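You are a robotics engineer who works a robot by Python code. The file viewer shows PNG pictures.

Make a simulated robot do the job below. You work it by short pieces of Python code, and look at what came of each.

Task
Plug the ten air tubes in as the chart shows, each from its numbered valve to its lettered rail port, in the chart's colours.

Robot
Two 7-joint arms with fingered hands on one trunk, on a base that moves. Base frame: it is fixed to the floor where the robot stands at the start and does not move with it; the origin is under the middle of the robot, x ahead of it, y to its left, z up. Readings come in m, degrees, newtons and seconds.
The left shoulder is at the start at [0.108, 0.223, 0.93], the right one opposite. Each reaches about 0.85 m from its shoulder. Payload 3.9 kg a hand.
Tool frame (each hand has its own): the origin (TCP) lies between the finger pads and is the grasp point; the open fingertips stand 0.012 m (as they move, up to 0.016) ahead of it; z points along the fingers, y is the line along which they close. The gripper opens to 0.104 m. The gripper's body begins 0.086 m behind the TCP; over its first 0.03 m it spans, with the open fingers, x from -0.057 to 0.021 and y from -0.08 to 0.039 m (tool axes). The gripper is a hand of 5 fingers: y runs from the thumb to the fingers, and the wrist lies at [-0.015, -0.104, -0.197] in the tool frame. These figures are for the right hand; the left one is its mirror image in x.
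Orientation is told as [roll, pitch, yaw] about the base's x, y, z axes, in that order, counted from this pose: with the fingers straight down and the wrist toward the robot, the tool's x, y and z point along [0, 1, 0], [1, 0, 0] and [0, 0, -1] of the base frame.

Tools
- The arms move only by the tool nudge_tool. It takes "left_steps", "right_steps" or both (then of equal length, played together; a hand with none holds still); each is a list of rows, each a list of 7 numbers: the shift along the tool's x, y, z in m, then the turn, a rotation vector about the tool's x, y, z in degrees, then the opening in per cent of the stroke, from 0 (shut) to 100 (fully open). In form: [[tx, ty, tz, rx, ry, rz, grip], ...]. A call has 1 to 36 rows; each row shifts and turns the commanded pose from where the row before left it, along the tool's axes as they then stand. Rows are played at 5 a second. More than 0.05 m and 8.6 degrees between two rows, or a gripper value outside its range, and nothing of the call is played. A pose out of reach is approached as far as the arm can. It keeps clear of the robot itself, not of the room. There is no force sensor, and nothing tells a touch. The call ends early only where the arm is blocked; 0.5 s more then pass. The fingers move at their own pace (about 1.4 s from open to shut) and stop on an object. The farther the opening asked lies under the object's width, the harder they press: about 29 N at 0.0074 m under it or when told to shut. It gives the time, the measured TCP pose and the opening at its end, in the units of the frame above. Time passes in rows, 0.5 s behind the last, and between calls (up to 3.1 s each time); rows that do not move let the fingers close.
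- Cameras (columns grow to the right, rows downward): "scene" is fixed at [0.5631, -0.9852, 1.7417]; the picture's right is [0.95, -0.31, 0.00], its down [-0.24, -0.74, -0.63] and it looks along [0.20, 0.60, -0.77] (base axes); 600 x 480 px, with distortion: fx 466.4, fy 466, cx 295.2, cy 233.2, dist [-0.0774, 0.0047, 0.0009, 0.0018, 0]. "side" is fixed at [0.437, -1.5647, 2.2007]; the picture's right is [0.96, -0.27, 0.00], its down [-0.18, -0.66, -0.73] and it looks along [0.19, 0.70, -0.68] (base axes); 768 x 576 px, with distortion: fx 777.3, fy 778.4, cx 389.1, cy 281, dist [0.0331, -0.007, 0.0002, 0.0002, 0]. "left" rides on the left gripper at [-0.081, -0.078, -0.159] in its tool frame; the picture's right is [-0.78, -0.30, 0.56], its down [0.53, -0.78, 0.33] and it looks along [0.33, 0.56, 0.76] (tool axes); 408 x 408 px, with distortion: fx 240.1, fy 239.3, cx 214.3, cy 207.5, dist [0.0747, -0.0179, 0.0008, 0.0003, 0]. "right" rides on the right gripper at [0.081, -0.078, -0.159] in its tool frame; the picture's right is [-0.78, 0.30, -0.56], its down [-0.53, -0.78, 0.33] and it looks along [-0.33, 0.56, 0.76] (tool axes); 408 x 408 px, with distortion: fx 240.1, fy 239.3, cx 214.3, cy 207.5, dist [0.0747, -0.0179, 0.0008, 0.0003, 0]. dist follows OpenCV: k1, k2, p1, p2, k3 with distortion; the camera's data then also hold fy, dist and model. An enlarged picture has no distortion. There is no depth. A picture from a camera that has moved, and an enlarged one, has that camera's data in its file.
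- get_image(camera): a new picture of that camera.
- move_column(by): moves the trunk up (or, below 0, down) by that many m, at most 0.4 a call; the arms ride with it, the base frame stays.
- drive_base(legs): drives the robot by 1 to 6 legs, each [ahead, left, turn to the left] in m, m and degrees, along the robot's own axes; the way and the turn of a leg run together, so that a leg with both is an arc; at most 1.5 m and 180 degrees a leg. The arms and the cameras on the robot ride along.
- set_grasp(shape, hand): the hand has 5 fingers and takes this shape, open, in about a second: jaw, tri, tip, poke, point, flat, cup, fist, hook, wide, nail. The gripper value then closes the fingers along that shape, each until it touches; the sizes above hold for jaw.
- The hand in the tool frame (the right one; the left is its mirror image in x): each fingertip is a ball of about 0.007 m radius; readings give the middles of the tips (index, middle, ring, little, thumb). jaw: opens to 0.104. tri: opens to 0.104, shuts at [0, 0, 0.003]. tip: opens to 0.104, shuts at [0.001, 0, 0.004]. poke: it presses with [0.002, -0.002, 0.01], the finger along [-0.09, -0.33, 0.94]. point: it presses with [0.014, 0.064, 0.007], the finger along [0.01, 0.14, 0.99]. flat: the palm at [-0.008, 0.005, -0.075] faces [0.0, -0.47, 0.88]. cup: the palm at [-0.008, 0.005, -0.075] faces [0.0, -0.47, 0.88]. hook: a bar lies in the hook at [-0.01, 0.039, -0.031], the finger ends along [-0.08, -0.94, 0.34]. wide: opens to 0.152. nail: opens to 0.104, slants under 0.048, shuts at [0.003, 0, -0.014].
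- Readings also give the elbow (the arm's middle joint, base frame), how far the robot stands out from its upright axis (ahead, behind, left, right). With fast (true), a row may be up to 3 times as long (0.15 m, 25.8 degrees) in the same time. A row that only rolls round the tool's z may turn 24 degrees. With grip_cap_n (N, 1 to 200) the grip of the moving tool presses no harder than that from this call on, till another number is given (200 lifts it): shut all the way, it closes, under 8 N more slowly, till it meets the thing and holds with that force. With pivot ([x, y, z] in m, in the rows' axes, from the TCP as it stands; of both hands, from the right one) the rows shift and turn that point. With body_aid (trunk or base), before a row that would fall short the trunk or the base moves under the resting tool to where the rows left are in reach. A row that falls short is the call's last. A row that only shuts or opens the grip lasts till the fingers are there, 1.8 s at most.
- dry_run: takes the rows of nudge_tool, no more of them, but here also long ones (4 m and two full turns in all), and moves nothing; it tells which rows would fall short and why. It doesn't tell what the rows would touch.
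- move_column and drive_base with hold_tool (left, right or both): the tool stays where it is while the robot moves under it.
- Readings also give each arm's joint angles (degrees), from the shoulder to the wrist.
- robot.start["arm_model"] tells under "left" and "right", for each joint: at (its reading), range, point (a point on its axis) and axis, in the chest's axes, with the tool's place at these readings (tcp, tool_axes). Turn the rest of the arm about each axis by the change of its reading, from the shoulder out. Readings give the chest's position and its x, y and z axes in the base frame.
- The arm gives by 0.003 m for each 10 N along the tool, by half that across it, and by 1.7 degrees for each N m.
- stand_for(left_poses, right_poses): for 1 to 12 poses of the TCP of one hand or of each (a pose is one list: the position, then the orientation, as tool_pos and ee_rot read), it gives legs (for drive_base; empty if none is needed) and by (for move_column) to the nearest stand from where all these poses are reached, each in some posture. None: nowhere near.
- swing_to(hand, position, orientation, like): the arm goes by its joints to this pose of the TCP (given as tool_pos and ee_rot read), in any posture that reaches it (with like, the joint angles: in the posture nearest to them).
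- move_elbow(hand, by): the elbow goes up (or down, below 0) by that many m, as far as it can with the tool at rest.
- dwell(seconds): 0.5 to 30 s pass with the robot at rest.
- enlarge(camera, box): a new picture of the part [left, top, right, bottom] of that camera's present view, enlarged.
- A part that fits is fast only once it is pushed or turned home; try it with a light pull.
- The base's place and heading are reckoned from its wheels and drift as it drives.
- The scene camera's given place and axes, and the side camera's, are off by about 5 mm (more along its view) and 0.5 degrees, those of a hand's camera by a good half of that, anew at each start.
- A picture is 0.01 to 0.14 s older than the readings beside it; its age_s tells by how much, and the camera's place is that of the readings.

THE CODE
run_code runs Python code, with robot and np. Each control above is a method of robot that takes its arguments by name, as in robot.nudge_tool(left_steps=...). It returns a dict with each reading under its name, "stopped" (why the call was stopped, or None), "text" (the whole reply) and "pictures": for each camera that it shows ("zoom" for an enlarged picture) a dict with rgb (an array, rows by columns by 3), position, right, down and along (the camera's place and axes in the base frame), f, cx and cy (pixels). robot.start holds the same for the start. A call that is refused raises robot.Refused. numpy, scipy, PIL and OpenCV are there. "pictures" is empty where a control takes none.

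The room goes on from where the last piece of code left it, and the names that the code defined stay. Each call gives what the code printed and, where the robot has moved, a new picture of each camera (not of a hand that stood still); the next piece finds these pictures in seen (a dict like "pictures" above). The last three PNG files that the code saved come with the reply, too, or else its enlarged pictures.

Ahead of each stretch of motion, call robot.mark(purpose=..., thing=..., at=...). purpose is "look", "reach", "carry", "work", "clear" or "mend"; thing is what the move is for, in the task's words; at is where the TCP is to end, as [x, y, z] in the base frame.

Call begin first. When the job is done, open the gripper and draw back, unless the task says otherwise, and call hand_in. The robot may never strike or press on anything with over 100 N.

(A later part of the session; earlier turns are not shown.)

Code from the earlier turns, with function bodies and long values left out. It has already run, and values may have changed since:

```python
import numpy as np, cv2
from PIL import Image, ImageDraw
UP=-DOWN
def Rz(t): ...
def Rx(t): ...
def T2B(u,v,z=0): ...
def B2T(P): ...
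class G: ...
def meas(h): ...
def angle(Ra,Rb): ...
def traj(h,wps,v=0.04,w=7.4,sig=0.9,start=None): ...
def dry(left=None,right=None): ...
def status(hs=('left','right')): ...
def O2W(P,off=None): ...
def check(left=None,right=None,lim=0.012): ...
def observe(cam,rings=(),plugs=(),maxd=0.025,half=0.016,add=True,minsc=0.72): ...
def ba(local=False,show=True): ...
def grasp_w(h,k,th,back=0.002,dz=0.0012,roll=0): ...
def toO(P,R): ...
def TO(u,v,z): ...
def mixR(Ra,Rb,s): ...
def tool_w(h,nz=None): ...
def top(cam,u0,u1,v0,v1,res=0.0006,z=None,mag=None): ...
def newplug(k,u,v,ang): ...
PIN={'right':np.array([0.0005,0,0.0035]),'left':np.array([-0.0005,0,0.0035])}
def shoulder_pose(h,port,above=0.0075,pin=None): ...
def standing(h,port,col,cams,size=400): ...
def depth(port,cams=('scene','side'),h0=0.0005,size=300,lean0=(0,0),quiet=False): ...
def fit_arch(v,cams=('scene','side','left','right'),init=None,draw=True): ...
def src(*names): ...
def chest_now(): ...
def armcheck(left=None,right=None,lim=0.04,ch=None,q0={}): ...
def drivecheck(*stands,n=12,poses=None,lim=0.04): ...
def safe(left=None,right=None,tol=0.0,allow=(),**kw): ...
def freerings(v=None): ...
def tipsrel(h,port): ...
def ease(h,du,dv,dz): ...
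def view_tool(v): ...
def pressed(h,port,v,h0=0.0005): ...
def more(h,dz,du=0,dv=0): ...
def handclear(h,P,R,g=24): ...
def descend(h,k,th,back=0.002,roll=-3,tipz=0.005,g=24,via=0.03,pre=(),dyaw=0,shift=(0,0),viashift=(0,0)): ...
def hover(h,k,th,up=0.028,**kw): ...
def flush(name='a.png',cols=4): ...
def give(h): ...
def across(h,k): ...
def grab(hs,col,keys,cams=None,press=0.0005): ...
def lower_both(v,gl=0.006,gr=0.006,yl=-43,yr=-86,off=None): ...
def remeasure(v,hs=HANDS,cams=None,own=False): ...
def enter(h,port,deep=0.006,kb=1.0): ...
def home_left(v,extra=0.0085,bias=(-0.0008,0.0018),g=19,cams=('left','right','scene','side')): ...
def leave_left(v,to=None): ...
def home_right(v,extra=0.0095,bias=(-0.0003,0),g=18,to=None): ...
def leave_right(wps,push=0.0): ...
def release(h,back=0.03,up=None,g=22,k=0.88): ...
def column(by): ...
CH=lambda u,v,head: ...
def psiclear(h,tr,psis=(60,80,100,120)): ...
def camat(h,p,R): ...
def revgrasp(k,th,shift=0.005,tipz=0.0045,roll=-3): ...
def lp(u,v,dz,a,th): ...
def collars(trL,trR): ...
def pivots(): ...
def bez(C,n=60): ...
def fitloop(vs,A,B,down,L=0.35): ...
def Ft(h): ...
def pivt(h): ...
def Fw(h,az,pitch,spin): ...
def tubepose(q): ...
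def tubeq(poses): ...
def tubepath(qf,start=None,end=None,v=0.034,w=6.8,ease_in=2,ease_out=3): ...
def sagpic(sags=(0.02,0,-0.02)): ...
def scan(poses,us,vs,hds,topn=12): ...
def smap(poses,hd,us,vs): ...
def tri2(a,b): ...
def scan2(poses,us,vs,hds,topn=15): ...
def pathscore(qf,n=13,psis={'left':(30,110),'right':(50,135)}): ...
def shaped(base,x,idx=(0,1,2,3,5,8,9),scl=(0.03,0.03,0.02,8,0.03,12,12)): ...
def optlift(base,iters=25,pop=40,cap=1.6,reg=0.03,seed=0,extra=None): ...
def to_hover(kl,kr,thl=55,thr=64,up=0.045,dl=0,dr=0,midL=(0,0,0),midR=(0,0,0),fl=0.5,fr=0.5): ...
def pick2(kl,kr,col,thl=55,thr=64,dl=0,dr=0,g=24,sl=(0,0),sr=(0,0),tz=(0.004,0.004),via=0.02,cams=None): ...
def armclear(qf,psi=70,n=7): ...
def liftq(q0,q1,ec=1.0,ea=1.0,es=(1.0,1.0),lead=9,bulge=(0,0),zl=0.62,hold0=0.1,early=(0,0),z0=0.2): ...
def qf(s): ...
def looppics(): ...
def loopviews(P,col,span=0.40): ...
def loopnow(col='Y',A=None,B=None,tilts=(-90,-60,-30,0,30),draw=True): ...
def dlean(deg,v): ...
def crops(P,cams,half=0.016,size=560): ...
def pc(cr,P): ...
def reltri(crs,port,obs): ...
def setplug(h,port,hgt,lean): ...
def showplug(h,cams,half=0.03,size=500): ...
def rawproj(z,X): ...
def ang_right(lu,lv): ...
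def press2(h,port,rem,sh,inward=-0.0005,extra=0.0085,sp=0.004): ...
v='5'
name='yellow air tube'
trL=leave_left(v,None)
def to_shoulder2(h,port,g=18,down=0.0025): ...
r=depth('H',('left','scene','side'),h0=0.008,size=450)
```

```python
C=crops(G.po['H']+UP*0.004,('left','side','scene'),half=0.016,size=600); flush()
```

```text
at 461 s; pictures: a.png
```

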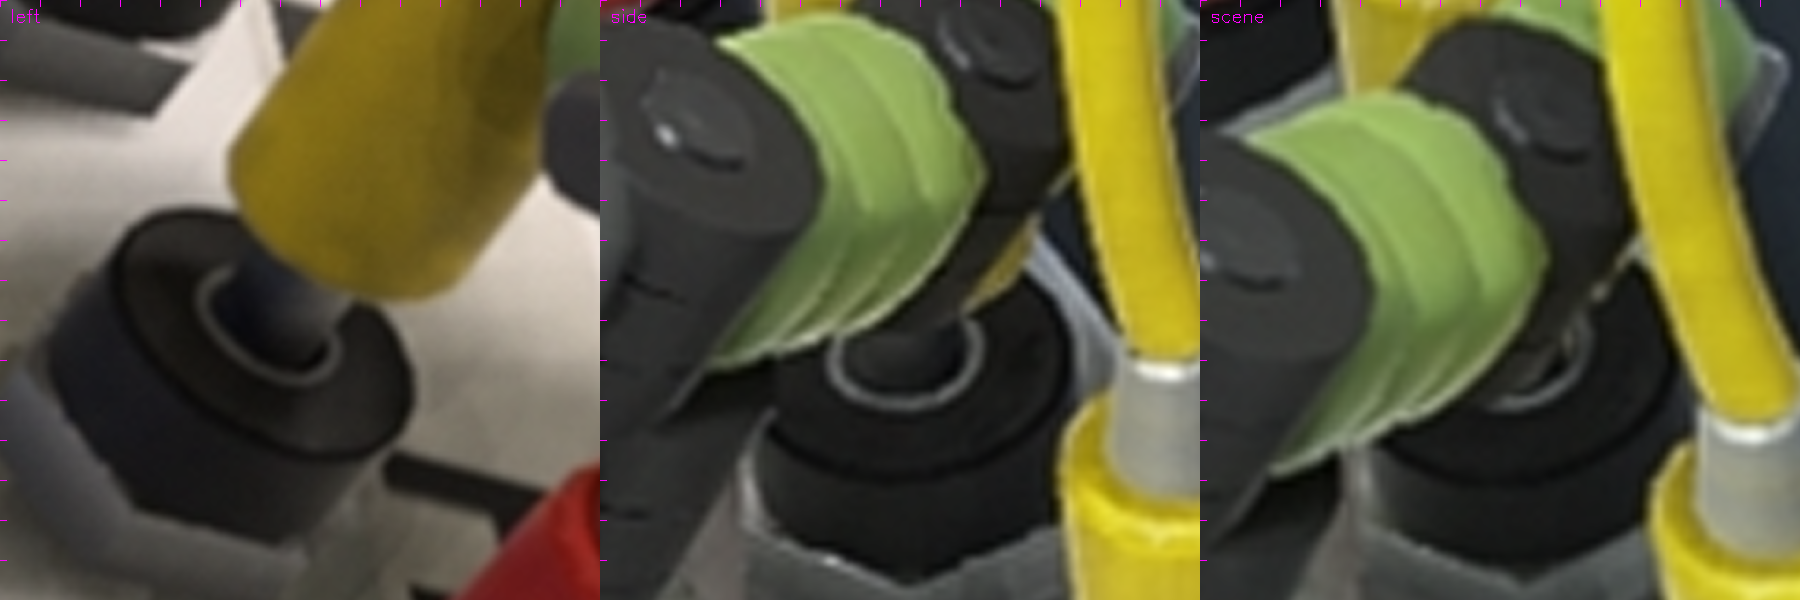

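```python
G.ims=[]
r=depth('H',('right','left'),h0=0.0098,size=450); G.plug['right']=(r[2],r[3]); Pk=G.plug['right']
standing('right','H','Y',('right','left'),size=450); print(G.inh['right']); tipsrel('right','H'); flush()
p,R=tool_w('right'); print(R.T@(Pk[0]-p),R.T@Pk[1])
```

```text
H: sleeve 9.78 mm above the collar, lean -2.7 0.9 [196, 98]
  right -> H: tip off (u,v) 1.31 0.57, height -2.49 mm; lean -2.5 0.7 deg
  plug against the tips: outward -0.4, along -3.5, across 0.3 mm
   [182, 98] [[-0.1, -0.1], [0.1, 0.2]]
(array([-0.0136,  0.0007,  0.0091]), array([-0.9174,  0.0839,  0.3889]))
  tips rel port: index [  5.2 -15.3  37. ] thumb [ 1.6 16.8 39.3] mid [ 3.4  0.8 38.1] tcp [-0.  -0.6 39.1]
[-0.0144  0.0014  0.008 ] [-0.919   0.0801  0.3861]
at 461 s; pictures: a.png
```

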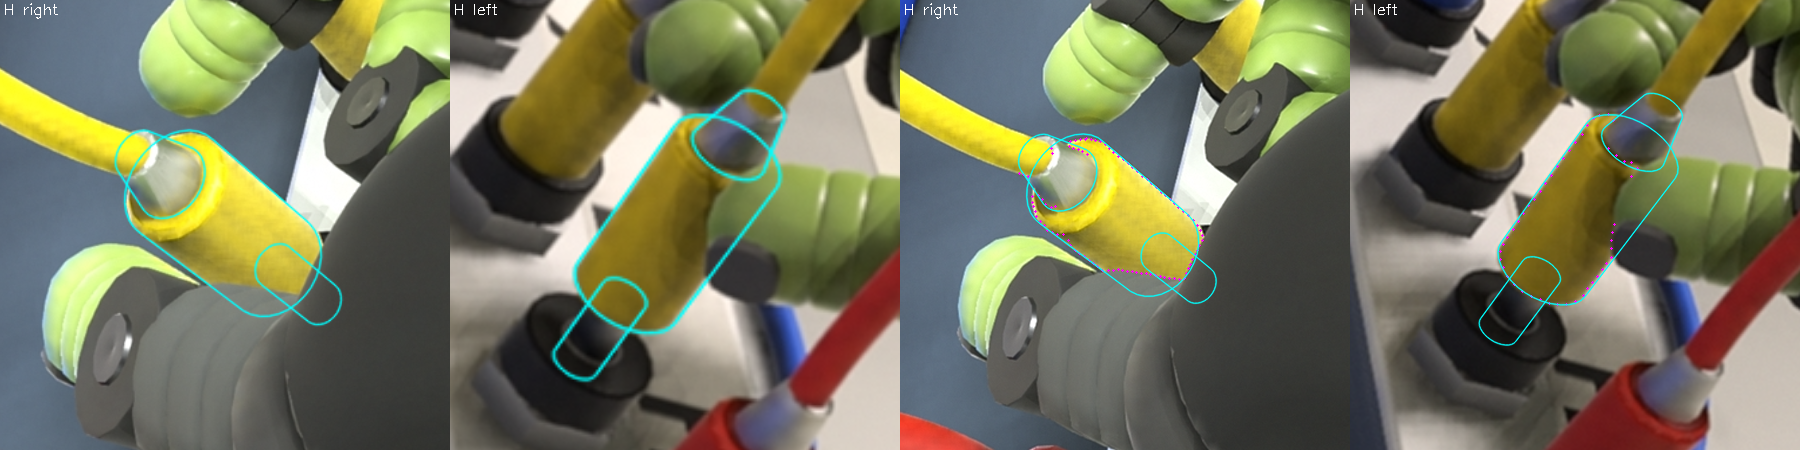

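```python
safe(right=press2('right','H',0.0098,(-0.003,0.001),inward=0.0,extra=0.0105),allow=('ports','arches'),grip_cap_n=12)
G.ims=[]
r=depth('H',('left','scene','side'),h0=0.0,size=450); tipsrel('right','H'); print('give %.1f'%((meas('right')[0]-G.cmd['right'][0])[2]*1000)); flush()
```

```text
check(11 rows): right arches idip 9.2mm@0; right ports idip 8.3mm@10; right ports ttip 11.0mm@10
arms: clear | right end q [ 24  36 -50 109 -19 -64 150] elb [ 0.02 -0.41  1.  ]
right T [ 0.5057 -0.391   0.9369] err mm [1.4 0.7 8.8] deg 1.02 open 0.0002 q [ 24  36 -49 109 -20 -63 149] elb [ 0.03 -0.4   1.  ]
H: sleeve -0.83 mm above the collar, lean -9.6 -0.5 [94, 45, 54]
  tips rel port: index [ 2.6 -6.9 33.4] thumb [ 1.4  8.4 35.3] mid [ 2.   0.8 34.4] tcp [-2.7  0.7 35.2]
give 8.8
at 464 s; pictures: scene, right, side, a.png
```

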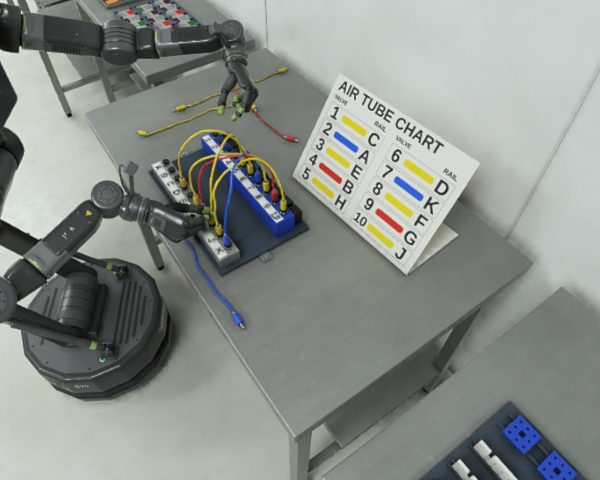

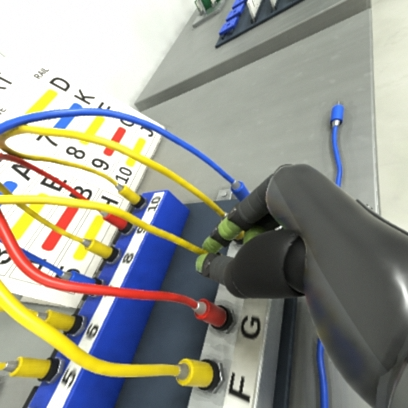

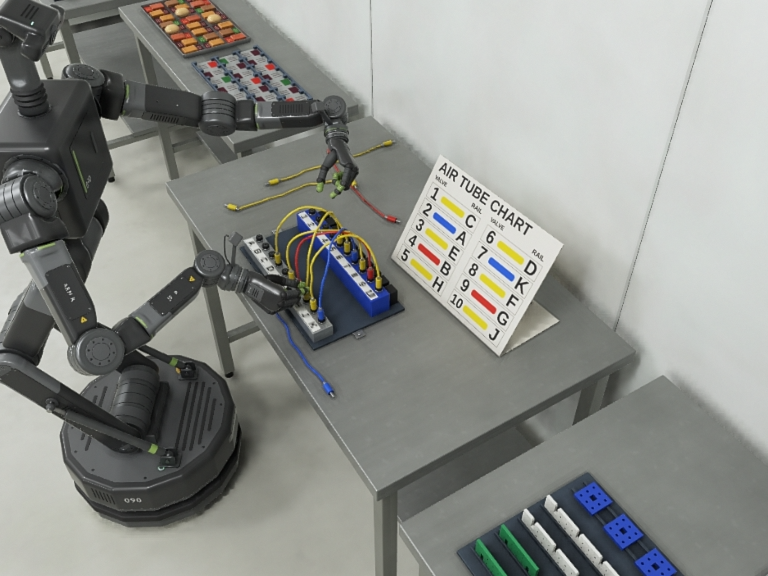

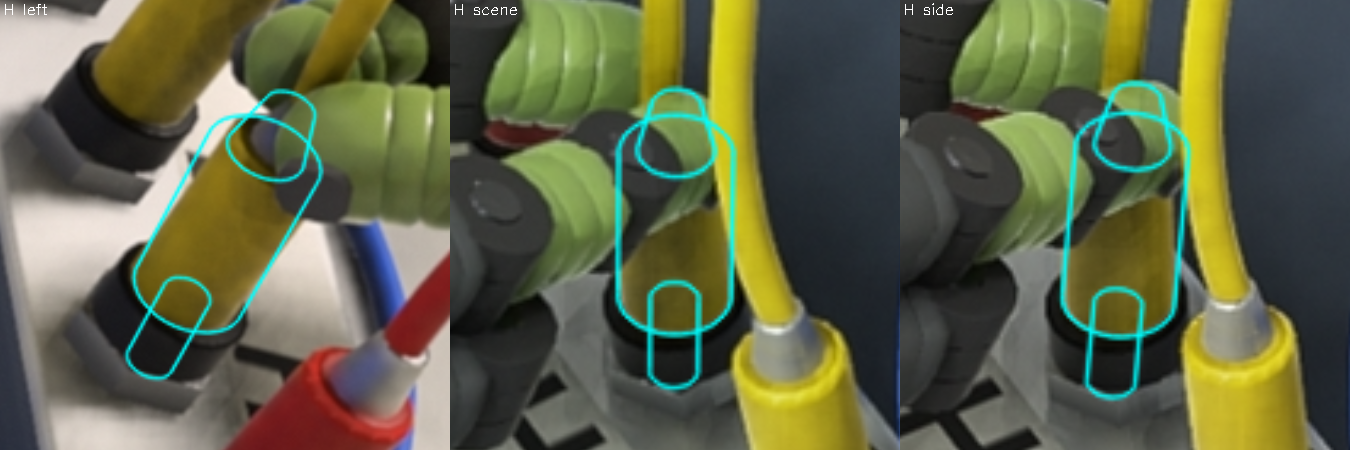

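```python
G.done.add('H')
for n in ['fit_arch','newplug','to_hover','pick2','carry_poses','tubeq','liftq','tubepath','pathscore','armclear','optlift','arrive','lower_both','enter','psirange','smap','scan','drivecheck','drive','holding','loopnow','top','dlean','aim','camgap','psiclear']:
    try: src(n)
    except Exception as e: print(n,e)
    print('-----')
```

```text
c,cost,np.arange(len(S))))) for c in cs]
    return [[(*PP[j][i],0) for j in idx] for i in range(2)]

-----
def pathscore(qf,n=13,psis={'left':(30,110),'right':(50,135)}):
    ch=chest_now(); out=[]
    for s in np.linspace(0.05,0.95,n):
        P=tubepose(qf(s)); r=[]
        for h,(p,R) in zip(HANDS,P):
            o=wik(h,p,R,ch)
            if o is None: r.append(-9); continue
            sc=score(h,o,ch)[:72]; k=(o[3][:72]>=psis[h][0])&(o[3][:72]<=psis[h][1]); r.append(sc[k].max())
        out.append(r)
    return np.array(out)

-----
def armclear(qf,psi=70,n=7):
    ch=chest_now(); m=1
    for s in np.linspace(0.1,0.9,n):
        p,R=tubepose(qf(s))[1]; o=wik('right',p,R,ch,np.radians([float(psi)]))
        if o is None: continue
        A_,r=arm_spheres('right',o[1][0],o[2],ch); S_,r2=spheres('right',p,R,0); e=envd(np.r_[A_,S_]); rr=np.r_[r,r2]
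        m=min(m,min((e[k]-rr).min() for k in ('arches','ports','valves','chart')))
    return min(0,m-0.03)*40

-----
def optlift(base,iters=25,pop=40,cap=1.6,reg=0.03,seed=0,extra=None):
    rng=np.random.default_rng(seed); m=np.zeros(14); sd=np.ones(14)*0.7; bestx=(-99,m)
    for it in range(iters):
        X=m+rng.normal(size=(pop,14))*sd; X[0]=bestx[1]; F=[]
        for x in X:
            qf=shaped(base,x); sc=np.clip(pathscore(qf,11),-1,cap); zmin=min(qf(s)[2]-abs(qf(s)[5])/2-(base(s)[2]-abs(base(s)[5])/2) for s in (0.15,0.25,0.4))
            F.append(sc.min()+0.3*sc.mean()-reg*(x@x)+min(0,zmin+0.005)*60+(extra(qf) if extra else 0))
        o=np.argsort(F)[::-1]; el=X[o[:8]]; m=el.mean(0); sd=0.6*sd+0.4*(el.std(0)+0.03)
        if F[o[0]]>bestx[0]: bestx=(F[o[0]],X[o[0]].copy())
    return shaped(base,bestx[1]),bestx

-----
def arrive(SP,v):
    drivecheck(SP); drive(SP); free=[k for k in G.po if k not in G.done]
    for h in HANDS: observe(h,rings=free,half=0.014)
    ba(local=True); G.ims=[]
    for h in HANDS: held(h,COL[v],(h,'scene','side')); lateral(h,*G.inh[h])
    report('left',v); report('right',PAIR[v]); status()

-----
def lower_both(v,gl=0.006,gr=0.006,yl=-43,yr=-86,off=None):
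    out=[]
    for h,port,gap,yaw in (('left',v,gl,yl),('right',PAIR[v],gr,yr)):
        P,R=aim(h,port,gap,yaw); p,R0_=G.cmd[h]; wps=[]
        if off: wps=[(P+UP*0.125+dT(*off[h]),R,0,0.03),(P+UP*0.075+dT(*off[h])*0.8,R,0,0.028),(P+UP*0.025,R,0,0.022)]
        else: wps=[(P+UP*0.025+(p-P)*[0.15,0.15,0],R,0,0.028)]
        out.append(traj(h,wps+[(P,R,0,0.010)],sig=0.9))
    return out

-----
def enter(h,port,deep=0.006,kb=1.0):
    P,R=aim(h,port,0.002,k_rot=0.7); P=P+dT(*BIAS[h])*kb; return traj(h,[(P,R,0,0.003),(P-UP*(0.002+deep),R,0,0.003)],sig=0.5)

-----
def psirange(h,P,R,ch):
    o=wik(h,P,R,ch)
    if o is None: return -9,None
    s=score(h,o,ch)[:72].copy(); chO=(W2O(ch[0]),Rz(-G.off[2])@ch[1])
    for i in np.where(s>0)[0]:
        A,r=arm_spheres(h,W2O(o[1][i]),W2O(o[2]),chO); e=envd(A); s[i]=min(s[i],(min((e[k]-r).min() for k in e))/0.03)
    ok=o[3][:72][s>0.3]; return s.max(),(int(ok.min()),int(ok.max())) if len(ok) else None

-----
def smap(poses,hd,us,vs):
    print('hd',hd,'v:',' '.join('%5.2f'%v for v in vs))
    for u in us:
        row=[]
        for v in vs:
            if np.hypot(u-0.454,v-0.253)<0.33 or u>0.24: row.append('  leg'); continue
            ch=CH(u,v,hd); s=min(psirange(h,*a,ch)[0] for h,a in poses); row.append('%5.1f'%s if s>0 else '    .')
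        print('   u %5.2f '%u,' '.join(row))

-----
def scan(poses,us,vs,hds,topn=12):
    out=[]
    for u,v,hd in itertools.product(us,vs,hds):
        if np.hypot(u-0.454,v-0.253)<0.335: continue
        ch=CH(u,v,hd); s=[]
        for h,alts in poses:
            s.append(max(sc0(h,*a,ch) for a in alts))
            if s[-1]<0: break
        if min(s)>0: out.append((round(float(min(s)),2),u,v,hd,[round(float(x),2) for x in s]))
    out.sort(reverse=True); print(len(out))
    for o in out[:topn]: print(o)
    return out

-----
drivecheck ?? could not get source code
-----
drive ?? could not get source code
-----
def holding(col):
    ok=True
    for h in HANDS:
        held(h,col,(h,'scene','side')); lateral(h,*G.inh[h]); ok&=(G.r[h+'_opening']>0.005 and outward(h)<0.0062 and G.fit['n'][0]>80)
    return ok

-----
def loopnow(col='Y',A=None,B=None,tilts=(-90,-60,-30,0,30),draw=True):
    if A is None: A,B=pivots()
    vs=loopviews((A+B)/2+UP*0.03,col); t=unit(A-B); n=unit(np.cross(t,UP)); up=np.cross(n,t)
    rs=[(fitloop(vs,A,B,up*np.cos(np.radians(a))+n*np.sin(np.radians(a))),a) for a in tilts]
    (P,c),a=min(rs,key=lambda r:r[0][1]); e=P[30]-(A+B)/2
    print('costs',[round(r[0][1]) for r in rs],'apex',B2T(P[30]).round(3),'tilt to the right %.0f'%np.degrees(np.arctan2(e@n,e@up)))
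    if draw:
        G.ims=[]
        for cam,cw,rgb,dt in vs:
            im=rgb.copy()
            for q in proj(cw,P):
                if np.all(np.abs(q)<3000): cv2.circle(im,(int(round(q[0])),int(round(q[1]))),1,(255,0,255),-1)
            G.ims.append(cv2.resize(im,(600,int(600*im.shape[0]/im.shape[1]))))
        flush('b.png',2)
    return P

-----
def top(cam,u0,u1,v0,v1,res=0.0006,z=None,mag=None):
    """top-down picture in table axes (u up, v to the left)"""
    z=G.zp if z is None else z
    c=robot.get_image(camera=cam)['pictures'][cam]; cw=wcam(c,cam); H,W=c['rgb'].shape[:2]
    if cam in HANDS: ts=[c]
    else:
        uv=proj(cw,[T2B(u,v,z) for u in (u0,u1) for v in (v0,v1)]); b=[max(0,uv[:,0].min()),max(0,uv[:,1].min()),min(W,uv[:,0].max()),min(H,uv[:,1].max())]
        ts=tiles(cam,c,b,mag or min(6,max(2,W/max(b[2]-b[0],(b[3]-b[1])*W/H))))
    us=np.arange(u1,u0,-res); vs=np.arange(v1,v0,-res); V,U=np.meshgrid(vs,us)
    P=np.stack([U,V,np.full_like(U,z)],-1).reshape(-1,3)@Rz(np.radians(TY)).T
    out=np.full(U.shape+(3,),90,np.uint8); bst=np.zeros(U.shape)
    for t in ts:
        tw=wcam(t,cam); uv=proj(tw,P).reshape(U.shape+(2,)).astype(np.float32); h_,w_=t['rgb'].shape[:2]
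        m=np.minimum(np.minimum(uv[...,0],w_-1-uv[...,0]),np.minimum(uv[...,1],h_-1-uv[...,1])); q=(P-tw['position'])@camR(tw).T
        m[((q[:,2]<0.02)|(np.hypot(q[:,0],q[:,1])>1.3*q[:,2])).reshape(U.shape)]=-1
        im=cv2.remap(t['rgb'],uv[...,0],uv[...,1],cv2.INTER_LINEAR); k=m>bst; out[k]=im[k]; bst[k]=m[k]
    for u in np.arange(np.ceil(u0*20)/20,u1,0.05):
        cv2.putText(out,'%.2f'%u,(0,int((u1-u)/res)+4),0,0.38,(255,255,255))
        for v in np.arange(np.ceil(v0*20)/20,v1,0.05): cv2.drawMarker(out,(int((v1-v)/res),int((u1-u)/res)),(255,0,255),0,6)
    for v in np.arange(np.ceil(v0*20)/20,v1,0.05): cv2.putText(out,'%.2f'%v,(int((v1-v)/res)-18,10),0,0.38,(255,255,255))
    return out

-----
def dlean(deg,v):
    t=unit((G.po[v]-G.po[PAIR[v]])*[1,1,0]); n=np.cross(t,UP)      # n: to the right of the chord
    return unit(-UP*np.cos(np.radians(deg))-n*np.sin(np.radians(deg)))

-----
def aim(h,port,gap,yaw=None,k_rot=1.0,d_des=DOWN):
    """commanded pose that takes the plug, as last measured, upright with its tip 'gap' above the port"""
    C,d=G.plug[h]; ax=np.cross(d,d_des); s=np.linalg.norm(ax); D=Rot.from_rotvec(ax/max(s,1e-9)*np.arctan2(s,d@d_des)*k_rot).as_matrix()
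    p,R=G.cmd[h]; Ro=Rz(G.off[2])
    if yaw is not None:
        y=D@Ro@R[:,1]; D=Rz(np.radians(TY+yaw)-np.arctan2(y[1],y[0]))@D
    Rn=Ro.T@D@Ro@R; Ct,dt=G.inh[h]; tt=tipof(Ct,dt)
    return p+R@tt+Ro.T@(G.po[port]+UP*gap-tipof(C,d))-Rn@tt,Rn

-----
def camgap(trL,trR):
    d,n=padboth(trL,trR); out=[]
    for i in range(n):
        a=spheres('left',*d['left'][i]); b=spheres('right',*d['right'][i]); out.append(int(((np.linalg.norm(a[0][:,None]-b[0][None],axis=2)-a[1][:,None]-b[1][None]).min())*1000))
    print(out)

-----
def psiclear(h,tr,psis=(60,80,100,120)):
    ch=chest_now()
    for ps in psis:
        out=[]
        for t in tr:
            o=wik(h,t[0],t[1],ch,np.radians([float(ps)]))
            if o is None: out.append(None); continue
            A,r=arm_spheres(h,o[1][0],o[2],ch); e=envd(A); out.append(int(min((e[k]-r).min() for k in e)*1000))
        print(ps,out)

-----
at 464 s; pictures: none, as the robot has not moved
```

```python
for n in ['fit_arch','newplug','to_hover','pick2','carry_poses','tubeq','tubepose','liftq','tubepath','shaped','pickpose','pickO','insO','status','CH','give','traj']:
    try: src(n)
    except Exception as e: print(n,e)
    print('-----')
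Image.fromarray(top('scene',0.39,1.10,-0.35,0.30,res=0.0007)).save('a.png')
Image.fromarray(top('side',0.39,1.10,-0.35,0.30,res=0.0007)).save('b.png')
```

```text
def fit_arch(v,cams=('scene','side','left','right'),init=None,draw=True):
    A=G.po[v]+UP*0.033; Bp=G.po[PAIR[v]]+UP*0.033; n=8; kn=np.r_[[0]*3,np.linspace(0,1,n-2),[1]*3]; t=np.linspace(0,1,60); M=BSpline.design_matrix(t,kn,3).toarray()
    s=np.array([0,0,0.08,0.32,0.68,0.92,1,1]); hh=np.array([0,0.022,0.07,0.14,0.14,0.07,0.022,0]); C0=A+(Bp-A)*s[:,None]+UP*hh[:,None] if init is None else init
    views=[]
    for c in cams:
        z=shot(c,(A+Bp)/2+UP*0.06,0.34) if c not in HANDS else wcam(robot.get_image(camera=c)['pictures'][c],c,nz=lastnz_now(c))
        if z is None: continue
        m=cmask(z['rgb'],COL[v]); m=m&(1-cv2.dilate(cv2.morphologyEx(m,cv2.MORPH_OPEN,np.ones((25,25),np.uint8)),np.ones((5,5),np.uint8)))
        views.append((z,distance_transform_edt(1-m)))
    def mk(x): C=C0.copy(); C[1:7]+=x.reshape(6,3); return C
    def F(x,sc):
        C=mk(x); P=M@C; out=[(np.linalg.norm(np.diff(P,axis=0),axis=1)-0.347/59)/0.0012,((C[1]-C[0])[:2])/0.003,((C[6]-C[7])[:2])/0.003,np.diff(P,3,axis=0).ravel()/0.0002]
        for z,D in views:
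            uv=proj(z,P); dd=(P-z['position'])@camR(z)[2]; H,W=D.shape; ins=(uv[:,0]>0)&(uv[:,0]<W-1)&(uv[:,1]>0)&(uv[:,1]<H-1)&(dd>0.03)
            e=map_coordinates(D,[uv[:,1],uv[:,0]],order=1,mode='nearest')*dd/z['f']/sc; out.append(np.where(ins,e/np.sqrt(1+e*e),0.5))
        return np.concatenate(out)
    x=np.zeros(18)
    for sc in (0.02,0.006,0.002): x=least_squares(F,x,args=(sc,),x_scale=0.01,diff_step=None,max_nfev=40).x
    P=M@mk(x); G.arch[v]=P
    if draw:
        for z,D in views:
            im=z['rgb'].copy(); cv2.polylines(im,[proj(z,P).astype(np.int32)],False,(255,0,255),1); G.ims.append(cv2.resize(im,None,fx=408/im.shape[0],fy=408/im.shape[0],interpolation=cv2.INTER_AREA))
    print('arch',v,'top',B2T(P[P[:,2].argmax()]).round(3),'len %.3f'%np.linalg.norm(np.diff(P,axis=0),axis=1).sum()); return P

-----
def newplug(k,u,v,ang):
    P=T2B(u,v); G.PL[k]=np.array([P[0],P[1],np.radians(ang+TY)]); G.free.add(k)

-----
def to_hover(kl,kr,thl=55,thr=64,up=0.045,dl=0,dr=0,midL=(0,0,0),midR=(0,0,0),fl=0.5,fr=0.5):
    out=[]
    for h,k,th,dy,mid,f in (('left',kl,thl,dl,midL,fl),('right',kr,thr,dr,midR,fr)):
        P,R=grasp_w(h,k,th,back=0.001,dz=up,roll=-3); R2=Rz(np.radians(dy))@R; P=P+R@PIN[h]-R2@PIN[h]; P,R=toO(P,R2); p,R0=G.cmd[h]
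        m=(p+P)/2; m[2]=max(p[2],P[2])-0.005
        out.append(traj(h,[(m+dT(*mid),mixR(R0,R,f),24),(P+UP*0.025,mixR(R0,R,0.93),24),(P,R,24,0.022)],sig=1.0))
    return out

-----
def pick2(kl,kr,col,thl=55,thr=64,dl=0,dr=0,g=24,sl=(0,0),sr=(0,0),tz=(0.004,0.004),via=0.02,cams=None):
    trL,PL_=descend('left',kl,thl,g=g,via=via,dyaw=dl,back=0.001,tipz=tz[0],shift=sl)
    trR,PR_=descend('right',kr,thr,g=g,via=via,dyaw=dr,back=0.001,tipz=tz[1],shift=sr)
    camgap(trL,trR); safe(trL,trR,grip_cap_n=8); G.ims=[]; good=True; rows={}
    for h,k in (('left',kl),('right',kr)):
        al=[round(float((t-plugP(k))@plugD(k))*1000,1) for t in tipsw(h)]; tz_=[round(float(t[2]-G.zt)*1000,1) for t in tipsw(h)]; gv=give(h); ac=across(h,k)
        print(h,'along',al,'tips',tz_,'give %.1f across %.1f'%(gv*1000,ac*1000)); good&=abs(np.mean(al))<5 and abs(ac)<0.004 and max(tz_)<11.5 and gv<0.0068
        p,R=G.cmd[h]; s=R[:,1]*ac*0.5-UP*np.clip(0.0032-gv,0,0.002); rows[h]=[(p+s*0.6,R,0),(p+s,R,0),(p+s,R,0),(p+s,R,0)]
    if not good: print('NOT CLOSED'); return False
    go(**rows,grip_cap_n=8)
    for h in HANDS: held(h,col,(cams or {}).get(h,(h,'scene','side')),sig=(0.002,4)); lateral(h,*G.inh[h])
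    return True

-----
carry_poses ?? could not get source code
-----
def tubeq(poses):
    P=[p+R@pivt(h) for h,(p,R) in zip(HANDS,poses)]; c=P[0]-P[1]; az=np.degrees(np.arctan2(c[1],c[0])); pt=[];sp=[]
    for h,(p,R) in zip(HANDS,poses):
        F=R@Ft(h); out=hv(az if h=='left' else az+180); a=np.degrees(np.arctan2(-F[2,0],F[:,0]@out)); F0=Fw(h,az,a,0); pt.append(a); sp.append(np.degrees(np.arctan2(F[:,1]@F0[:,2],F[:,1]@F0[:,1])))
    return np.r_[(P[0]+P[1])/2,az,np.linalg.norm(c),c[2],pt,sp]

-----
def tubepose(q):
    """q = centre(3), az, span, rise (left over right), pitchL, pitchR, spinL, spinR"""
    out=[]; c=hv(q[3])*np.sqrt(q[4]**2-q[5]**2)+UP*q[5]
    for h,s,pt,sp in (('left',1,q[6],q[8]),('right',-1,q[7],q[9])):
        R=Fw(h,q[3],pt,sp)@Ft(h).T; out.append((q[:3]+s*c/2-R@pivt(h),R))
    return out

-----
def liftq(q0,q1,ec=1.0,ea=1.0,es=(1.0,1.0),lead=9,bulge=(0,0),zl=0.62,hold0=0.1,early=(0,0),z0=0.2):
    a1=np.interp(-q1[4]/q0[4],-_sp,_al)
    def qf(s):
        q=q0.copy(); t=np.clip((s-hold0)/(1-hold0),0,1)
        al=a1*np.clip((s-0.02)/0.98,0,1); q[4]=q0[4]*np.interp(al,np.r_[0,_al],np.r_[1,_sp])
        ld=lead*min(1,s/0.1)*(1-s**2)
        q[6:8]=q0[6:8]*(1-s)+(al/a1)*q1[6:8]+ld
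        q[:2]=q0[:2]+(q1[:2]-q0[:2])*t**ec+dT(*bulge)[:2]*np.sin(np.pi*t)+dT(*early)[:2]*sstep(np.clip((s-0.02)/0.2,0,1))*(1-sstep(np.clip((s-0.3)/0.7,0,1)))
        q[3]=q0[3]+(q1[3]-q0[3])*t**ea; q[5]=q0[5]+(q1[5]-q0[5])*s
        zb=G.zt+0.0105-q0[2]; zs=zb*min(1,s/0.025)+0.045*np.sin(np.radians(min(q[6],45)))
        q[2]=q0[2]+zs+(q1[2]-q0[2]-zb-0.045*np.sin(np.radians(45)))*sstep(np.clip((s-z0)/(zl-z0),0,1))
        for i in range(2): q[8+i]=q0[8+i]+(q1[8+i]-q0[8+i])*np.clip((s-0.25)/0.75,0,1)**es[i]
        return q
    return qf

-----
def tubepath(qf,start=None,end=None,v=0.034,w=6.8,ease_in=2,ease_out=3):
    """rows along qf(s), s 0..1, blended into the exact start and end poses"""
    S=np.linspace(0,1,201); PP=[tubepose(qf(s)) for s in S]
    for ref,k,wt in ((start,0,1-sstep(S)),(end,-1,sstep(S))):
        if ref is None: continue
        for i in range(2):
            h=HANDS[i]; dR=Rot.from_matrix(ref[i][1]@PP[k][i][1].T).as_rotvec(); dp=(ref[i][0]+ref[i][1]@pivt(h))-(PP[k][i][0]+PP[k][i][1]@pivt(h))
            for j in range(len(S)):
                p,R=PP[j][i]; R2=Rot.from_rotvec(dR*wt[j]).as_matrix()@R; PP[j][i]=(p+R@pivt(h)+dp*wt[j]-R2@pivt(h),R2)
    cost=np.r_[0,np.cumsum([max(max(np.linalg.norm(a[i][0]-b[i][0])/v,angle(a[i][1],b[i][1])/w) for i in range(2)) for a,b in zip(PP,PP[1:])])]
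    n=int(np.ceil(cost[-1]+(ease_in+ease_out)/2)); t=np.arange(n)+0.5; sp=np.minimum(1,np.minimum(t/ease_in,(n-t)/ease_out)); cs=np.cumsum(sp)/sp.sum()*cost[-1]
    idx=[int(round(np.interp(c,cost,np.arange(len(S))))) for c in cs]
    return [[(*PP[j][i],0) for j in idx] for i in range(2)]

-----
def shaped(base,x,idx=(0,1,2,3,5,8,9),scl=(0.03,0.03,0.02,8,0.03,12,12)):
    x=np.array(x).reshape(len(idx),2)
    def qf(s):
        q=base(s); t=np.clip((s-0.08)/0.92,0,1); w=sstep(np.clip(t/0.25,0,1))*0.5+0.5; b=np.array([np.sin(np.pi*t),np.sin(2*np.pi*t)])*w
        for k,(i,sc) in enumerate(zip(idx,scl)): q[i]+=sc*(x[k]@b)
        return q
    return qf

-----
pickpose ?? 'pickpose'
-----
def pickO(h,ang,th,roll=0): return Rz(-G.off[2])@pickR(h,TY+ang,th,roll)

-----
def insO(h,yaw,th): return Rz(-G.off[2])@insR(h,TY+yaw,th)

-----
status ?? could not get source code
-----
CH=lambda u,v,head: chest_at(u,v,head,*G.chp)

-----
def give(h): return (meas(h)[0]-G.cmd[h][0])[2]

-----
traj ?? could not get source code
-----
at 464 s; pictures: a.png, b.png
```

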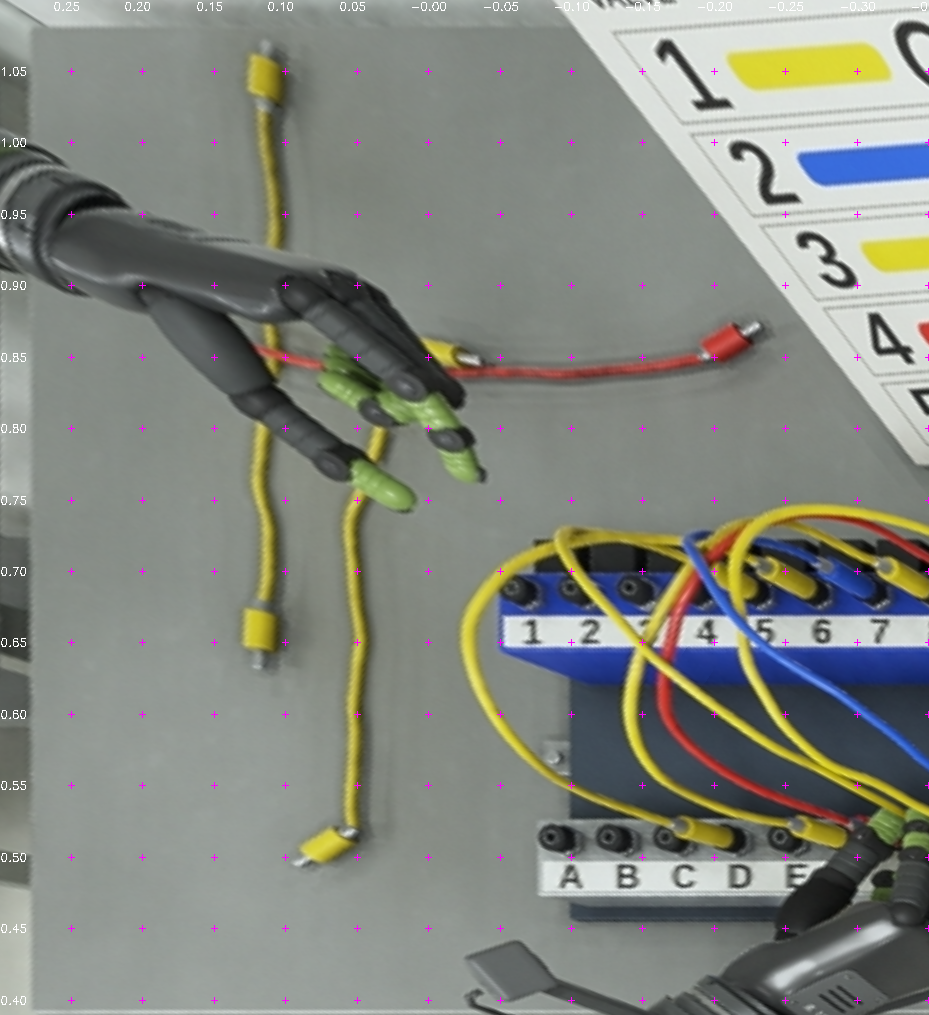

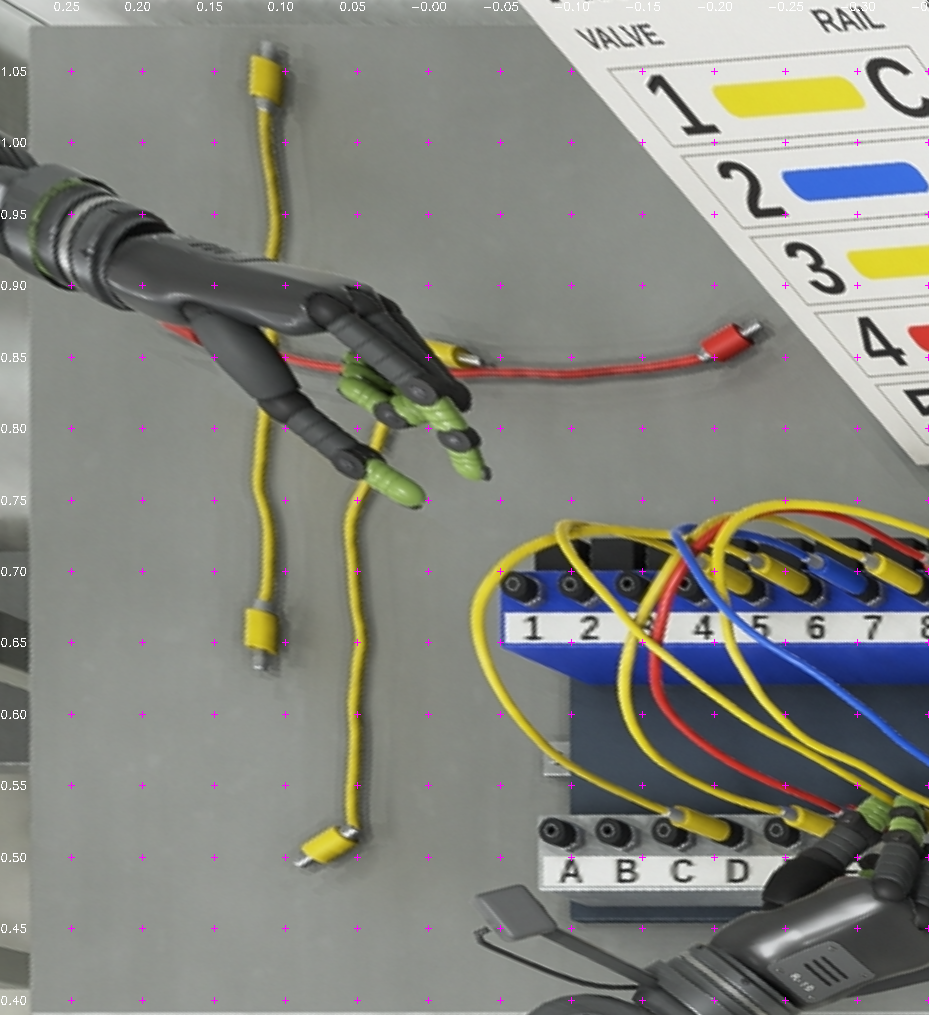

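```python
G.ims=[]; fit_arch('5',cams=('scene','side','left')); flush()
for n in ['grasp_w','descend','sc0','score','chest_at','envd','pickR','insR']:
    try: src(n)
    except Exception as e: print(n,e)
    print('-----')
print(G.free, G.PL.keys()); status()
```

```text
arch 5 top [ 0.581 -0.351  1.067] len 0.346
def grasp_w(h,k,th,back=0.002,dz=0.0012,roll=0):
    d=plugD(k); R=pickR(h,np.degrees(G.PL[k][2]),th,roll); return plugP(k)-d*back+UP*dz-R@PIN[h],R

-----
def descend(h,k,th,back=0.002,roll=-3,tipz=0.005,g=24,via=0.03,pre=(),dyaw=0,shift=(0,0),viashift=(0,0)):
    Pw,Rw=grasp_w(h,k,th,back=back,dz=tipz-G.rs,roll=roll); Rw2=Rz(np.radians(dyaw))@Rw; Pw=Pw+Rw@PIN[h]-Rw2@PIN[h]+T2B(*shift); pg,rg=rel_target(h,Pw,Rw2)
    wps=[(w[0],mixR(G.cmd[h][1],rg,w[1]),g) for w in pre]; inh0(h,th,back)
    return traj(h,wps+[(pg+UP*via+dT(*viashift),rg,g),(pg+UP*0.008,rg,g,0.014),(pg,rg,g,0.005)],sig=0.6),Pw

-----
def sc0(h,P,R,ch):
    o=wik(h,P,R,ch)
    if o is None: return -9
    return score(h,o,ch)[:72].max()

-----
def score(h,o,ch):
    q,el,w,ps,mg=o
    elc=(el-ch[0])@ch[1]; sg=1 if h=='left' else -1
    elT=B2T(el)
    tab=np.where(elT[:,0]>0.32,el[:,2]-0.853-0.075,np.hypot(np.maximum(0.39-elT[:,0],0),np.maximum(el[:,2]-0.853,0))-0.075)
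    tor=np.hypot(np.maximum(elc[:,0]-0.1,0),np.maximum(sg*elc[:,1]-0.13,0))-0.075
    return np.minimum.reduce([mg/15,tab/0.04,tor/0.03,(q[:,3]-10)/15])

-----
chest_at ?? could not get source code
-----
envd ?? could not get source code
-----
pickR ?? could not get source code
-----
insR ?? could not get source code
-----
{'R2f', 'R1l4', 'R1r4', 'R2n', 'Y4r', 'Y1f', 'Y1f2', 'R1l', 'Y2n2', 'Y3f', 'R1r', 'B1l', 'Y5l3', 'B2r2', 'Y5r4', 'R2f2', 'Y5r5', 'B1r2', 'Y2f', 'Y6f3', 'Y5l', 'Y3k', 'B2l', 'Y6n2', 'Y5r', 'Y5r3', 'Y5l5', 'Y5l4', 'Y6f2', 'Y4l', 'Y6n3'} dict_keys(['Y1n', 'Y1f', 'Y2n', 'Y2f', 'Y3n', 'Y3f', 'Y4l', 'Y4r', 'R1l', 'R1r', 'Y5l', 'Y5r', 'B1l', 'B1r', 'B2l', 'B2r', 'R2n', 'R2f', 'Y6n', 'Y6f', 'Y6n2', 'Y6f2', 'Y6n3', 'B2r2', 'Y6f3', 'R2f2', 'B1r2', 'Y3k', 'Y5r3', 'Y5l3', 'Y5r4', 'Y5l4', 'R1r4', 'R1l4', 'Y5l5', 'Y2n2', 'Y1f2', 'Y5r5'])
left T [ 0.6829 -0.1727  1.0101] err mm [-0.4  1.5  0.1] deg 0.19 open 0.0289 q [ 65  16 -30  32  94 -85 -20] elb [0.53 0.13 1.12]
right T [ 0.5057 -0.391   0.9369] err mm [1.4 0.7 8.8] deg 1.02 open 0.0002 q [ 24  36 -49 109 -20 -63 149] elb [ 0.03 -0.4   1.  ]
at 464 s; pictures: a.png
```

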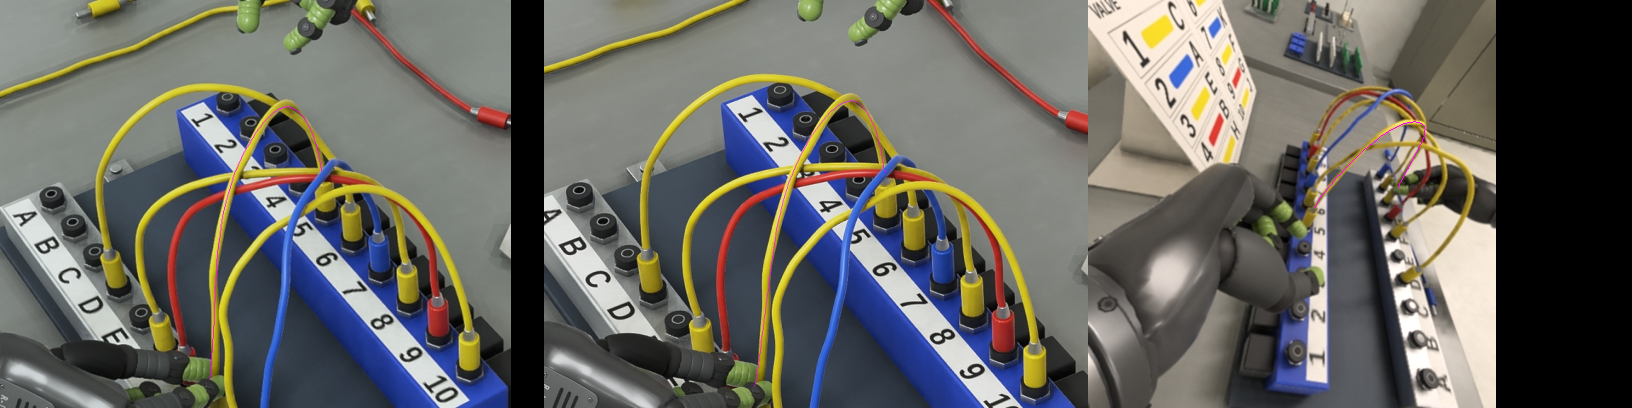

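```python
newplug('R1l6',0.872,0.17,65); newplug('R1r6',0.861,-0.208,-58)
def gp(h,k,th,dy=0):
    P,R=grasp_w(h,k,th,back=0.001,dz=0.004-G.rs,roll=-3); R2=Rz(np.radians(dy))@R; return P+R@PIN[h]-R2@PIN[h],R2
import time
t=time.time()
for hd in (-20,-10,0,10):
    smap([('left',gp('left','R1l6',55)),('right',gp('right','R1r6',64))],hd,(0.13,0.16,0.19,0.22),(-0.05,0,0.05,0.10,0.15,0.2))
print(time.time()-t)
print(G.zt,G.rs,G.zp)
```

```text
hd -20 v: -0.05  0.00  0.05  0.10  0.15  0.20
   u  0.13      .     .     .     .     .   leg
   u  0.16      .     .     .     .   leg   leg
   u  0.19      .     .     .   leg   leg   leg
   u  0.22    0.2   0.4   leg   leg   leg   leg
hd -10 v: -0.05  0.00  0.05  0.10  0.15  0.20
   u  0.13      .     .     .     .     .   leg
   u  0.16      .   0.5   0.5     .   leg   leg
   u  0.19    0.3   0.4   0.8   leg   leg   leg
   u  0.22    0.5   0.6   leg   leg   leg   leg
hd 0 v: -0.05  0.00  0.05  0.10  0.15  0.20
   u  0.13    0.5     .     .     .     .   leg
   u  0.16    0.3   0.7   1.1     .   leg   leg
   u  0.19    0.6   0.7   1.0   leg   leg   leg
   u  0.22    0.7   0.7   leg   leg   leg   leg
hd 10 v: -0.05  0.00  0.05  0.10  0.15  0.20
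   u  0.13      .     .     .     .     .   leg
   u  0.16      .     .     .     .   leg   leg
   u  0.19    0.8   0.9   0.8   leg   leg   leg
   u  0.22    0.9   0.8   leg   leg   leg   leg
5.044567108154297
0.8504828367925105 0.007 0.8574828367925105
at 464 s; pictures: none, as the robot has not moved
```

```python
def standT():
    ch=chest_now(); return None
S0=(0.107,0.014,-29.1); S1=(0.17,0.05,0)
def backmap(P,R,S1,S0):
    Rm=Rz(np.radians(S0[2]-S1[2])); return T2B(S0[0],S0[1],0)+Rm@(P-T2B(S1[0],S1[1],0)),Rm@R
PRw,RRw=gp('right','R1r6',64); PLw,RLw=gp('left','R1l6',55)
_,RRo=toO(*backmap(PRw,RRw,S1,S0)); _,RLo=toO(*backmap(PLw,RLw,S1,S0))
Mr=toO(*backmap(T2B(0.72,-0.17,1.13),RRw,S1,S0))[0]; Ml=toO(*backmap(T2B(0.79,0.17,1.02),RLw,S1,S0))[0]
print(B2T(O2W(Mr)),B2T(O2W(Ml)))
R=G.cmd['right'][1]; print(angle(R,RRo),angle(G.cmd['left'][1],RLo))
trR=leave_right([(TO(0.44,-0.392,0.985),R,22),(TO(0.44,-0.41,1.07),mixR(R,RRo,0.2),24),(Mr,mixR(R,RRo,0.6),24)])
trL=traj('left',[(Ml,mixR(G.cmd['left'][1],RLo,0.55),24)])
print(len(trR),len(trL))
print(check(trL,trR)); print(armcheck(trL,trR)); print(dry(trL,trR))
```

```text
[ 0.4806 -0.4457  1.13  ] [ 0.7071 -0.1827  1.02  ]
123.27997341083119 88.28647155312684
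20 10
check(20 rows): right ports itip -3.1mm@0; right ports idip 7.3mm@0; right arches itip 1.5mm@2; right arches idip 9.8mm@3
{('right', 'ports', 'tips'): (np.float64(-0.0031432312412537277), 0, 'itip'), ('right', 'ports', 'rest'): (np.float64(0.007280642845809645), 0, 'idip'), ('right', 'arches', 'tips'): (np.float64(0.0014871487820391728), 2, 'itip'), ('right', 'arches', 'rest'): (np.float64(0.009772182517787328), 3, 'idip')}
arms: clear | left end q [ 63  24 -43  73  56 -76   3] elb [0.53 0.16 1.12] | right end q [ 61  49 -45 114  39 -76  57] elb [ 0.06 -0.5   1.14]
{'left': array([ 63.1838,  23.6831, -43.151 ,  72.7032,  55.6327, -76.194 ,   3.1164]), 'right': array([ 61.0745,  48.7832, -45.4042, 113.9118,  39.4413, -76.0546,  56.5676])}
dry(20 rows): every row is in reach
left fingertips at the last pose, as now bent (base frame): [[0.743, 0.024, 1.015], [0.733, 0.048, 1.066], [0.743, 0.063, 1.073], [0.75, 0.072, 1.079], [0.711, 0.053, 1.017]]
right fingertips at the last pose, as now bent (base frame): [[0.6, -0.281, 1.128], [0.565, -0.293, 1.181], [0.557, -0.309, 1.184], [0.551, -0.32, 1.186], [0.585, -0.277, 1.123]]
{'stopped': None, 'text': 'every row is in reach\nleft fingertips at the last pose, as now bent (base frame): [[0.743, 0.024, 1.015], [0.733, 0.048, 1.066], [0.743, 0.063, 1.073], [0.75, 0.072, 1.079], [0.711, 0.053, 1.017]]\nright fingertips at the last pose, as now bent (base frame): [[0.6, -0.281, 1.128], [0.565, -0.293, 1.181], [0.557, -0.309, 1.184], [0.551, -0.32, 1.186], [0.585, -0.277, 1.123]]', 'every row is in reach': '', 'left fingertips at the last pose, as now bent (base frame)': [[0.743, 0.024, 1.015], [0.733, 0.048, 1.066], [0.743, 0.063, 1.073], [0.75, 0.072, 1.079], [0.711, 0.053, 1.017]], 'right fingertips at the last pose, as now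 bent (base frame)': [[0.6, -0.281, 1.128], [0.565, -0.293, 1.181], [0.557, -0.309, 1.184], [0.551, -0.32, 1.186], [0.585, -0.277, 1.123]], 'pictures': {}}
at 464 s; pictures: scene, side
```

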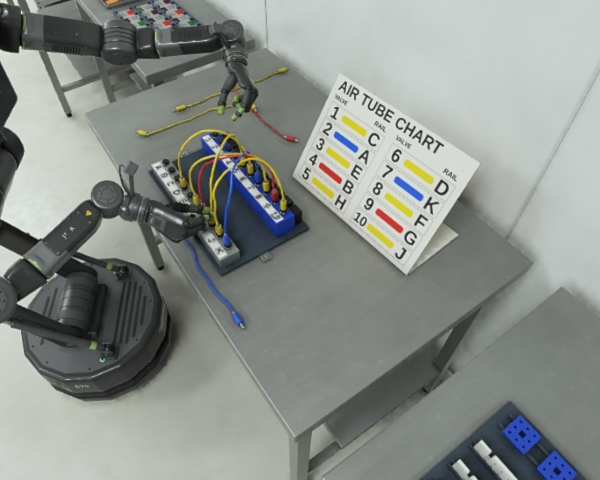

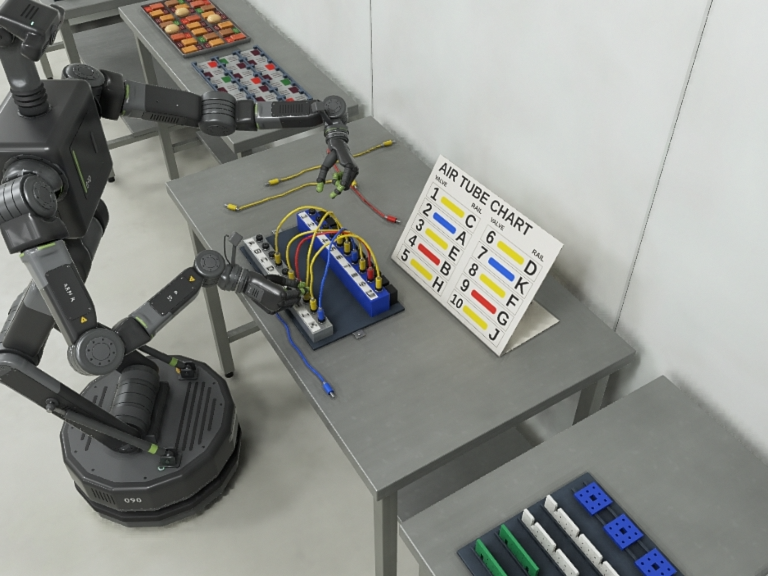

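```python
robot.mark(purpose='clear',thing='yellow air tube',at=[float(x) for x in O2W(trR[-1][0])])
trL=[(*G.cmd['left'],26)]*6+trL
safe(trL,trR,allow=('ports','arches'))
G.ims=[]; depth('H',('scene','side'),h0=0.0,size=400); depth('5',('scene','side'),h0=0.0,size=400); flush()
drivecheck(S1)
```

```text
check(20 rows): right ports itip -3.1mm@0; right ports idip 7.3mm@0; right arches itip 1.5mm@2; right arches idip 9.8mm@3
arms: clear | left end q [ 63  24 -43  73  56 -76   3] elb [0.53 0.16 1.12] | right end q [ 61  49 -45 114  39 -76  57] elb [ 0.06 -0.5   1.14]
left T [ 0.7085 -0.1675  1.0202] err mm [-1.2 -0.   0.2] deg 0.40 open 0.0246 q [ 65  27 -49  74  60 -73   6] elb [0.54 0.19 1.13]
right T [ 0.4884 -0.4344  1.1298] err mm [ 0.5  0.5 -0.2] deg 0.24 open 0.0247 q [ 67  53 -55 115  41 -72  62] elb [ 0.06 -0.5   1.17]
H: sleeve -0.95 mm above the collar, lean -2.6 -4.0 [75, 95]
5: sleeve -1.61 mm above the collar, lean -3.7 -6.3 [51, 65]
drive: clear
at 469 s; pictures: scene, right, left, side, a.png
```

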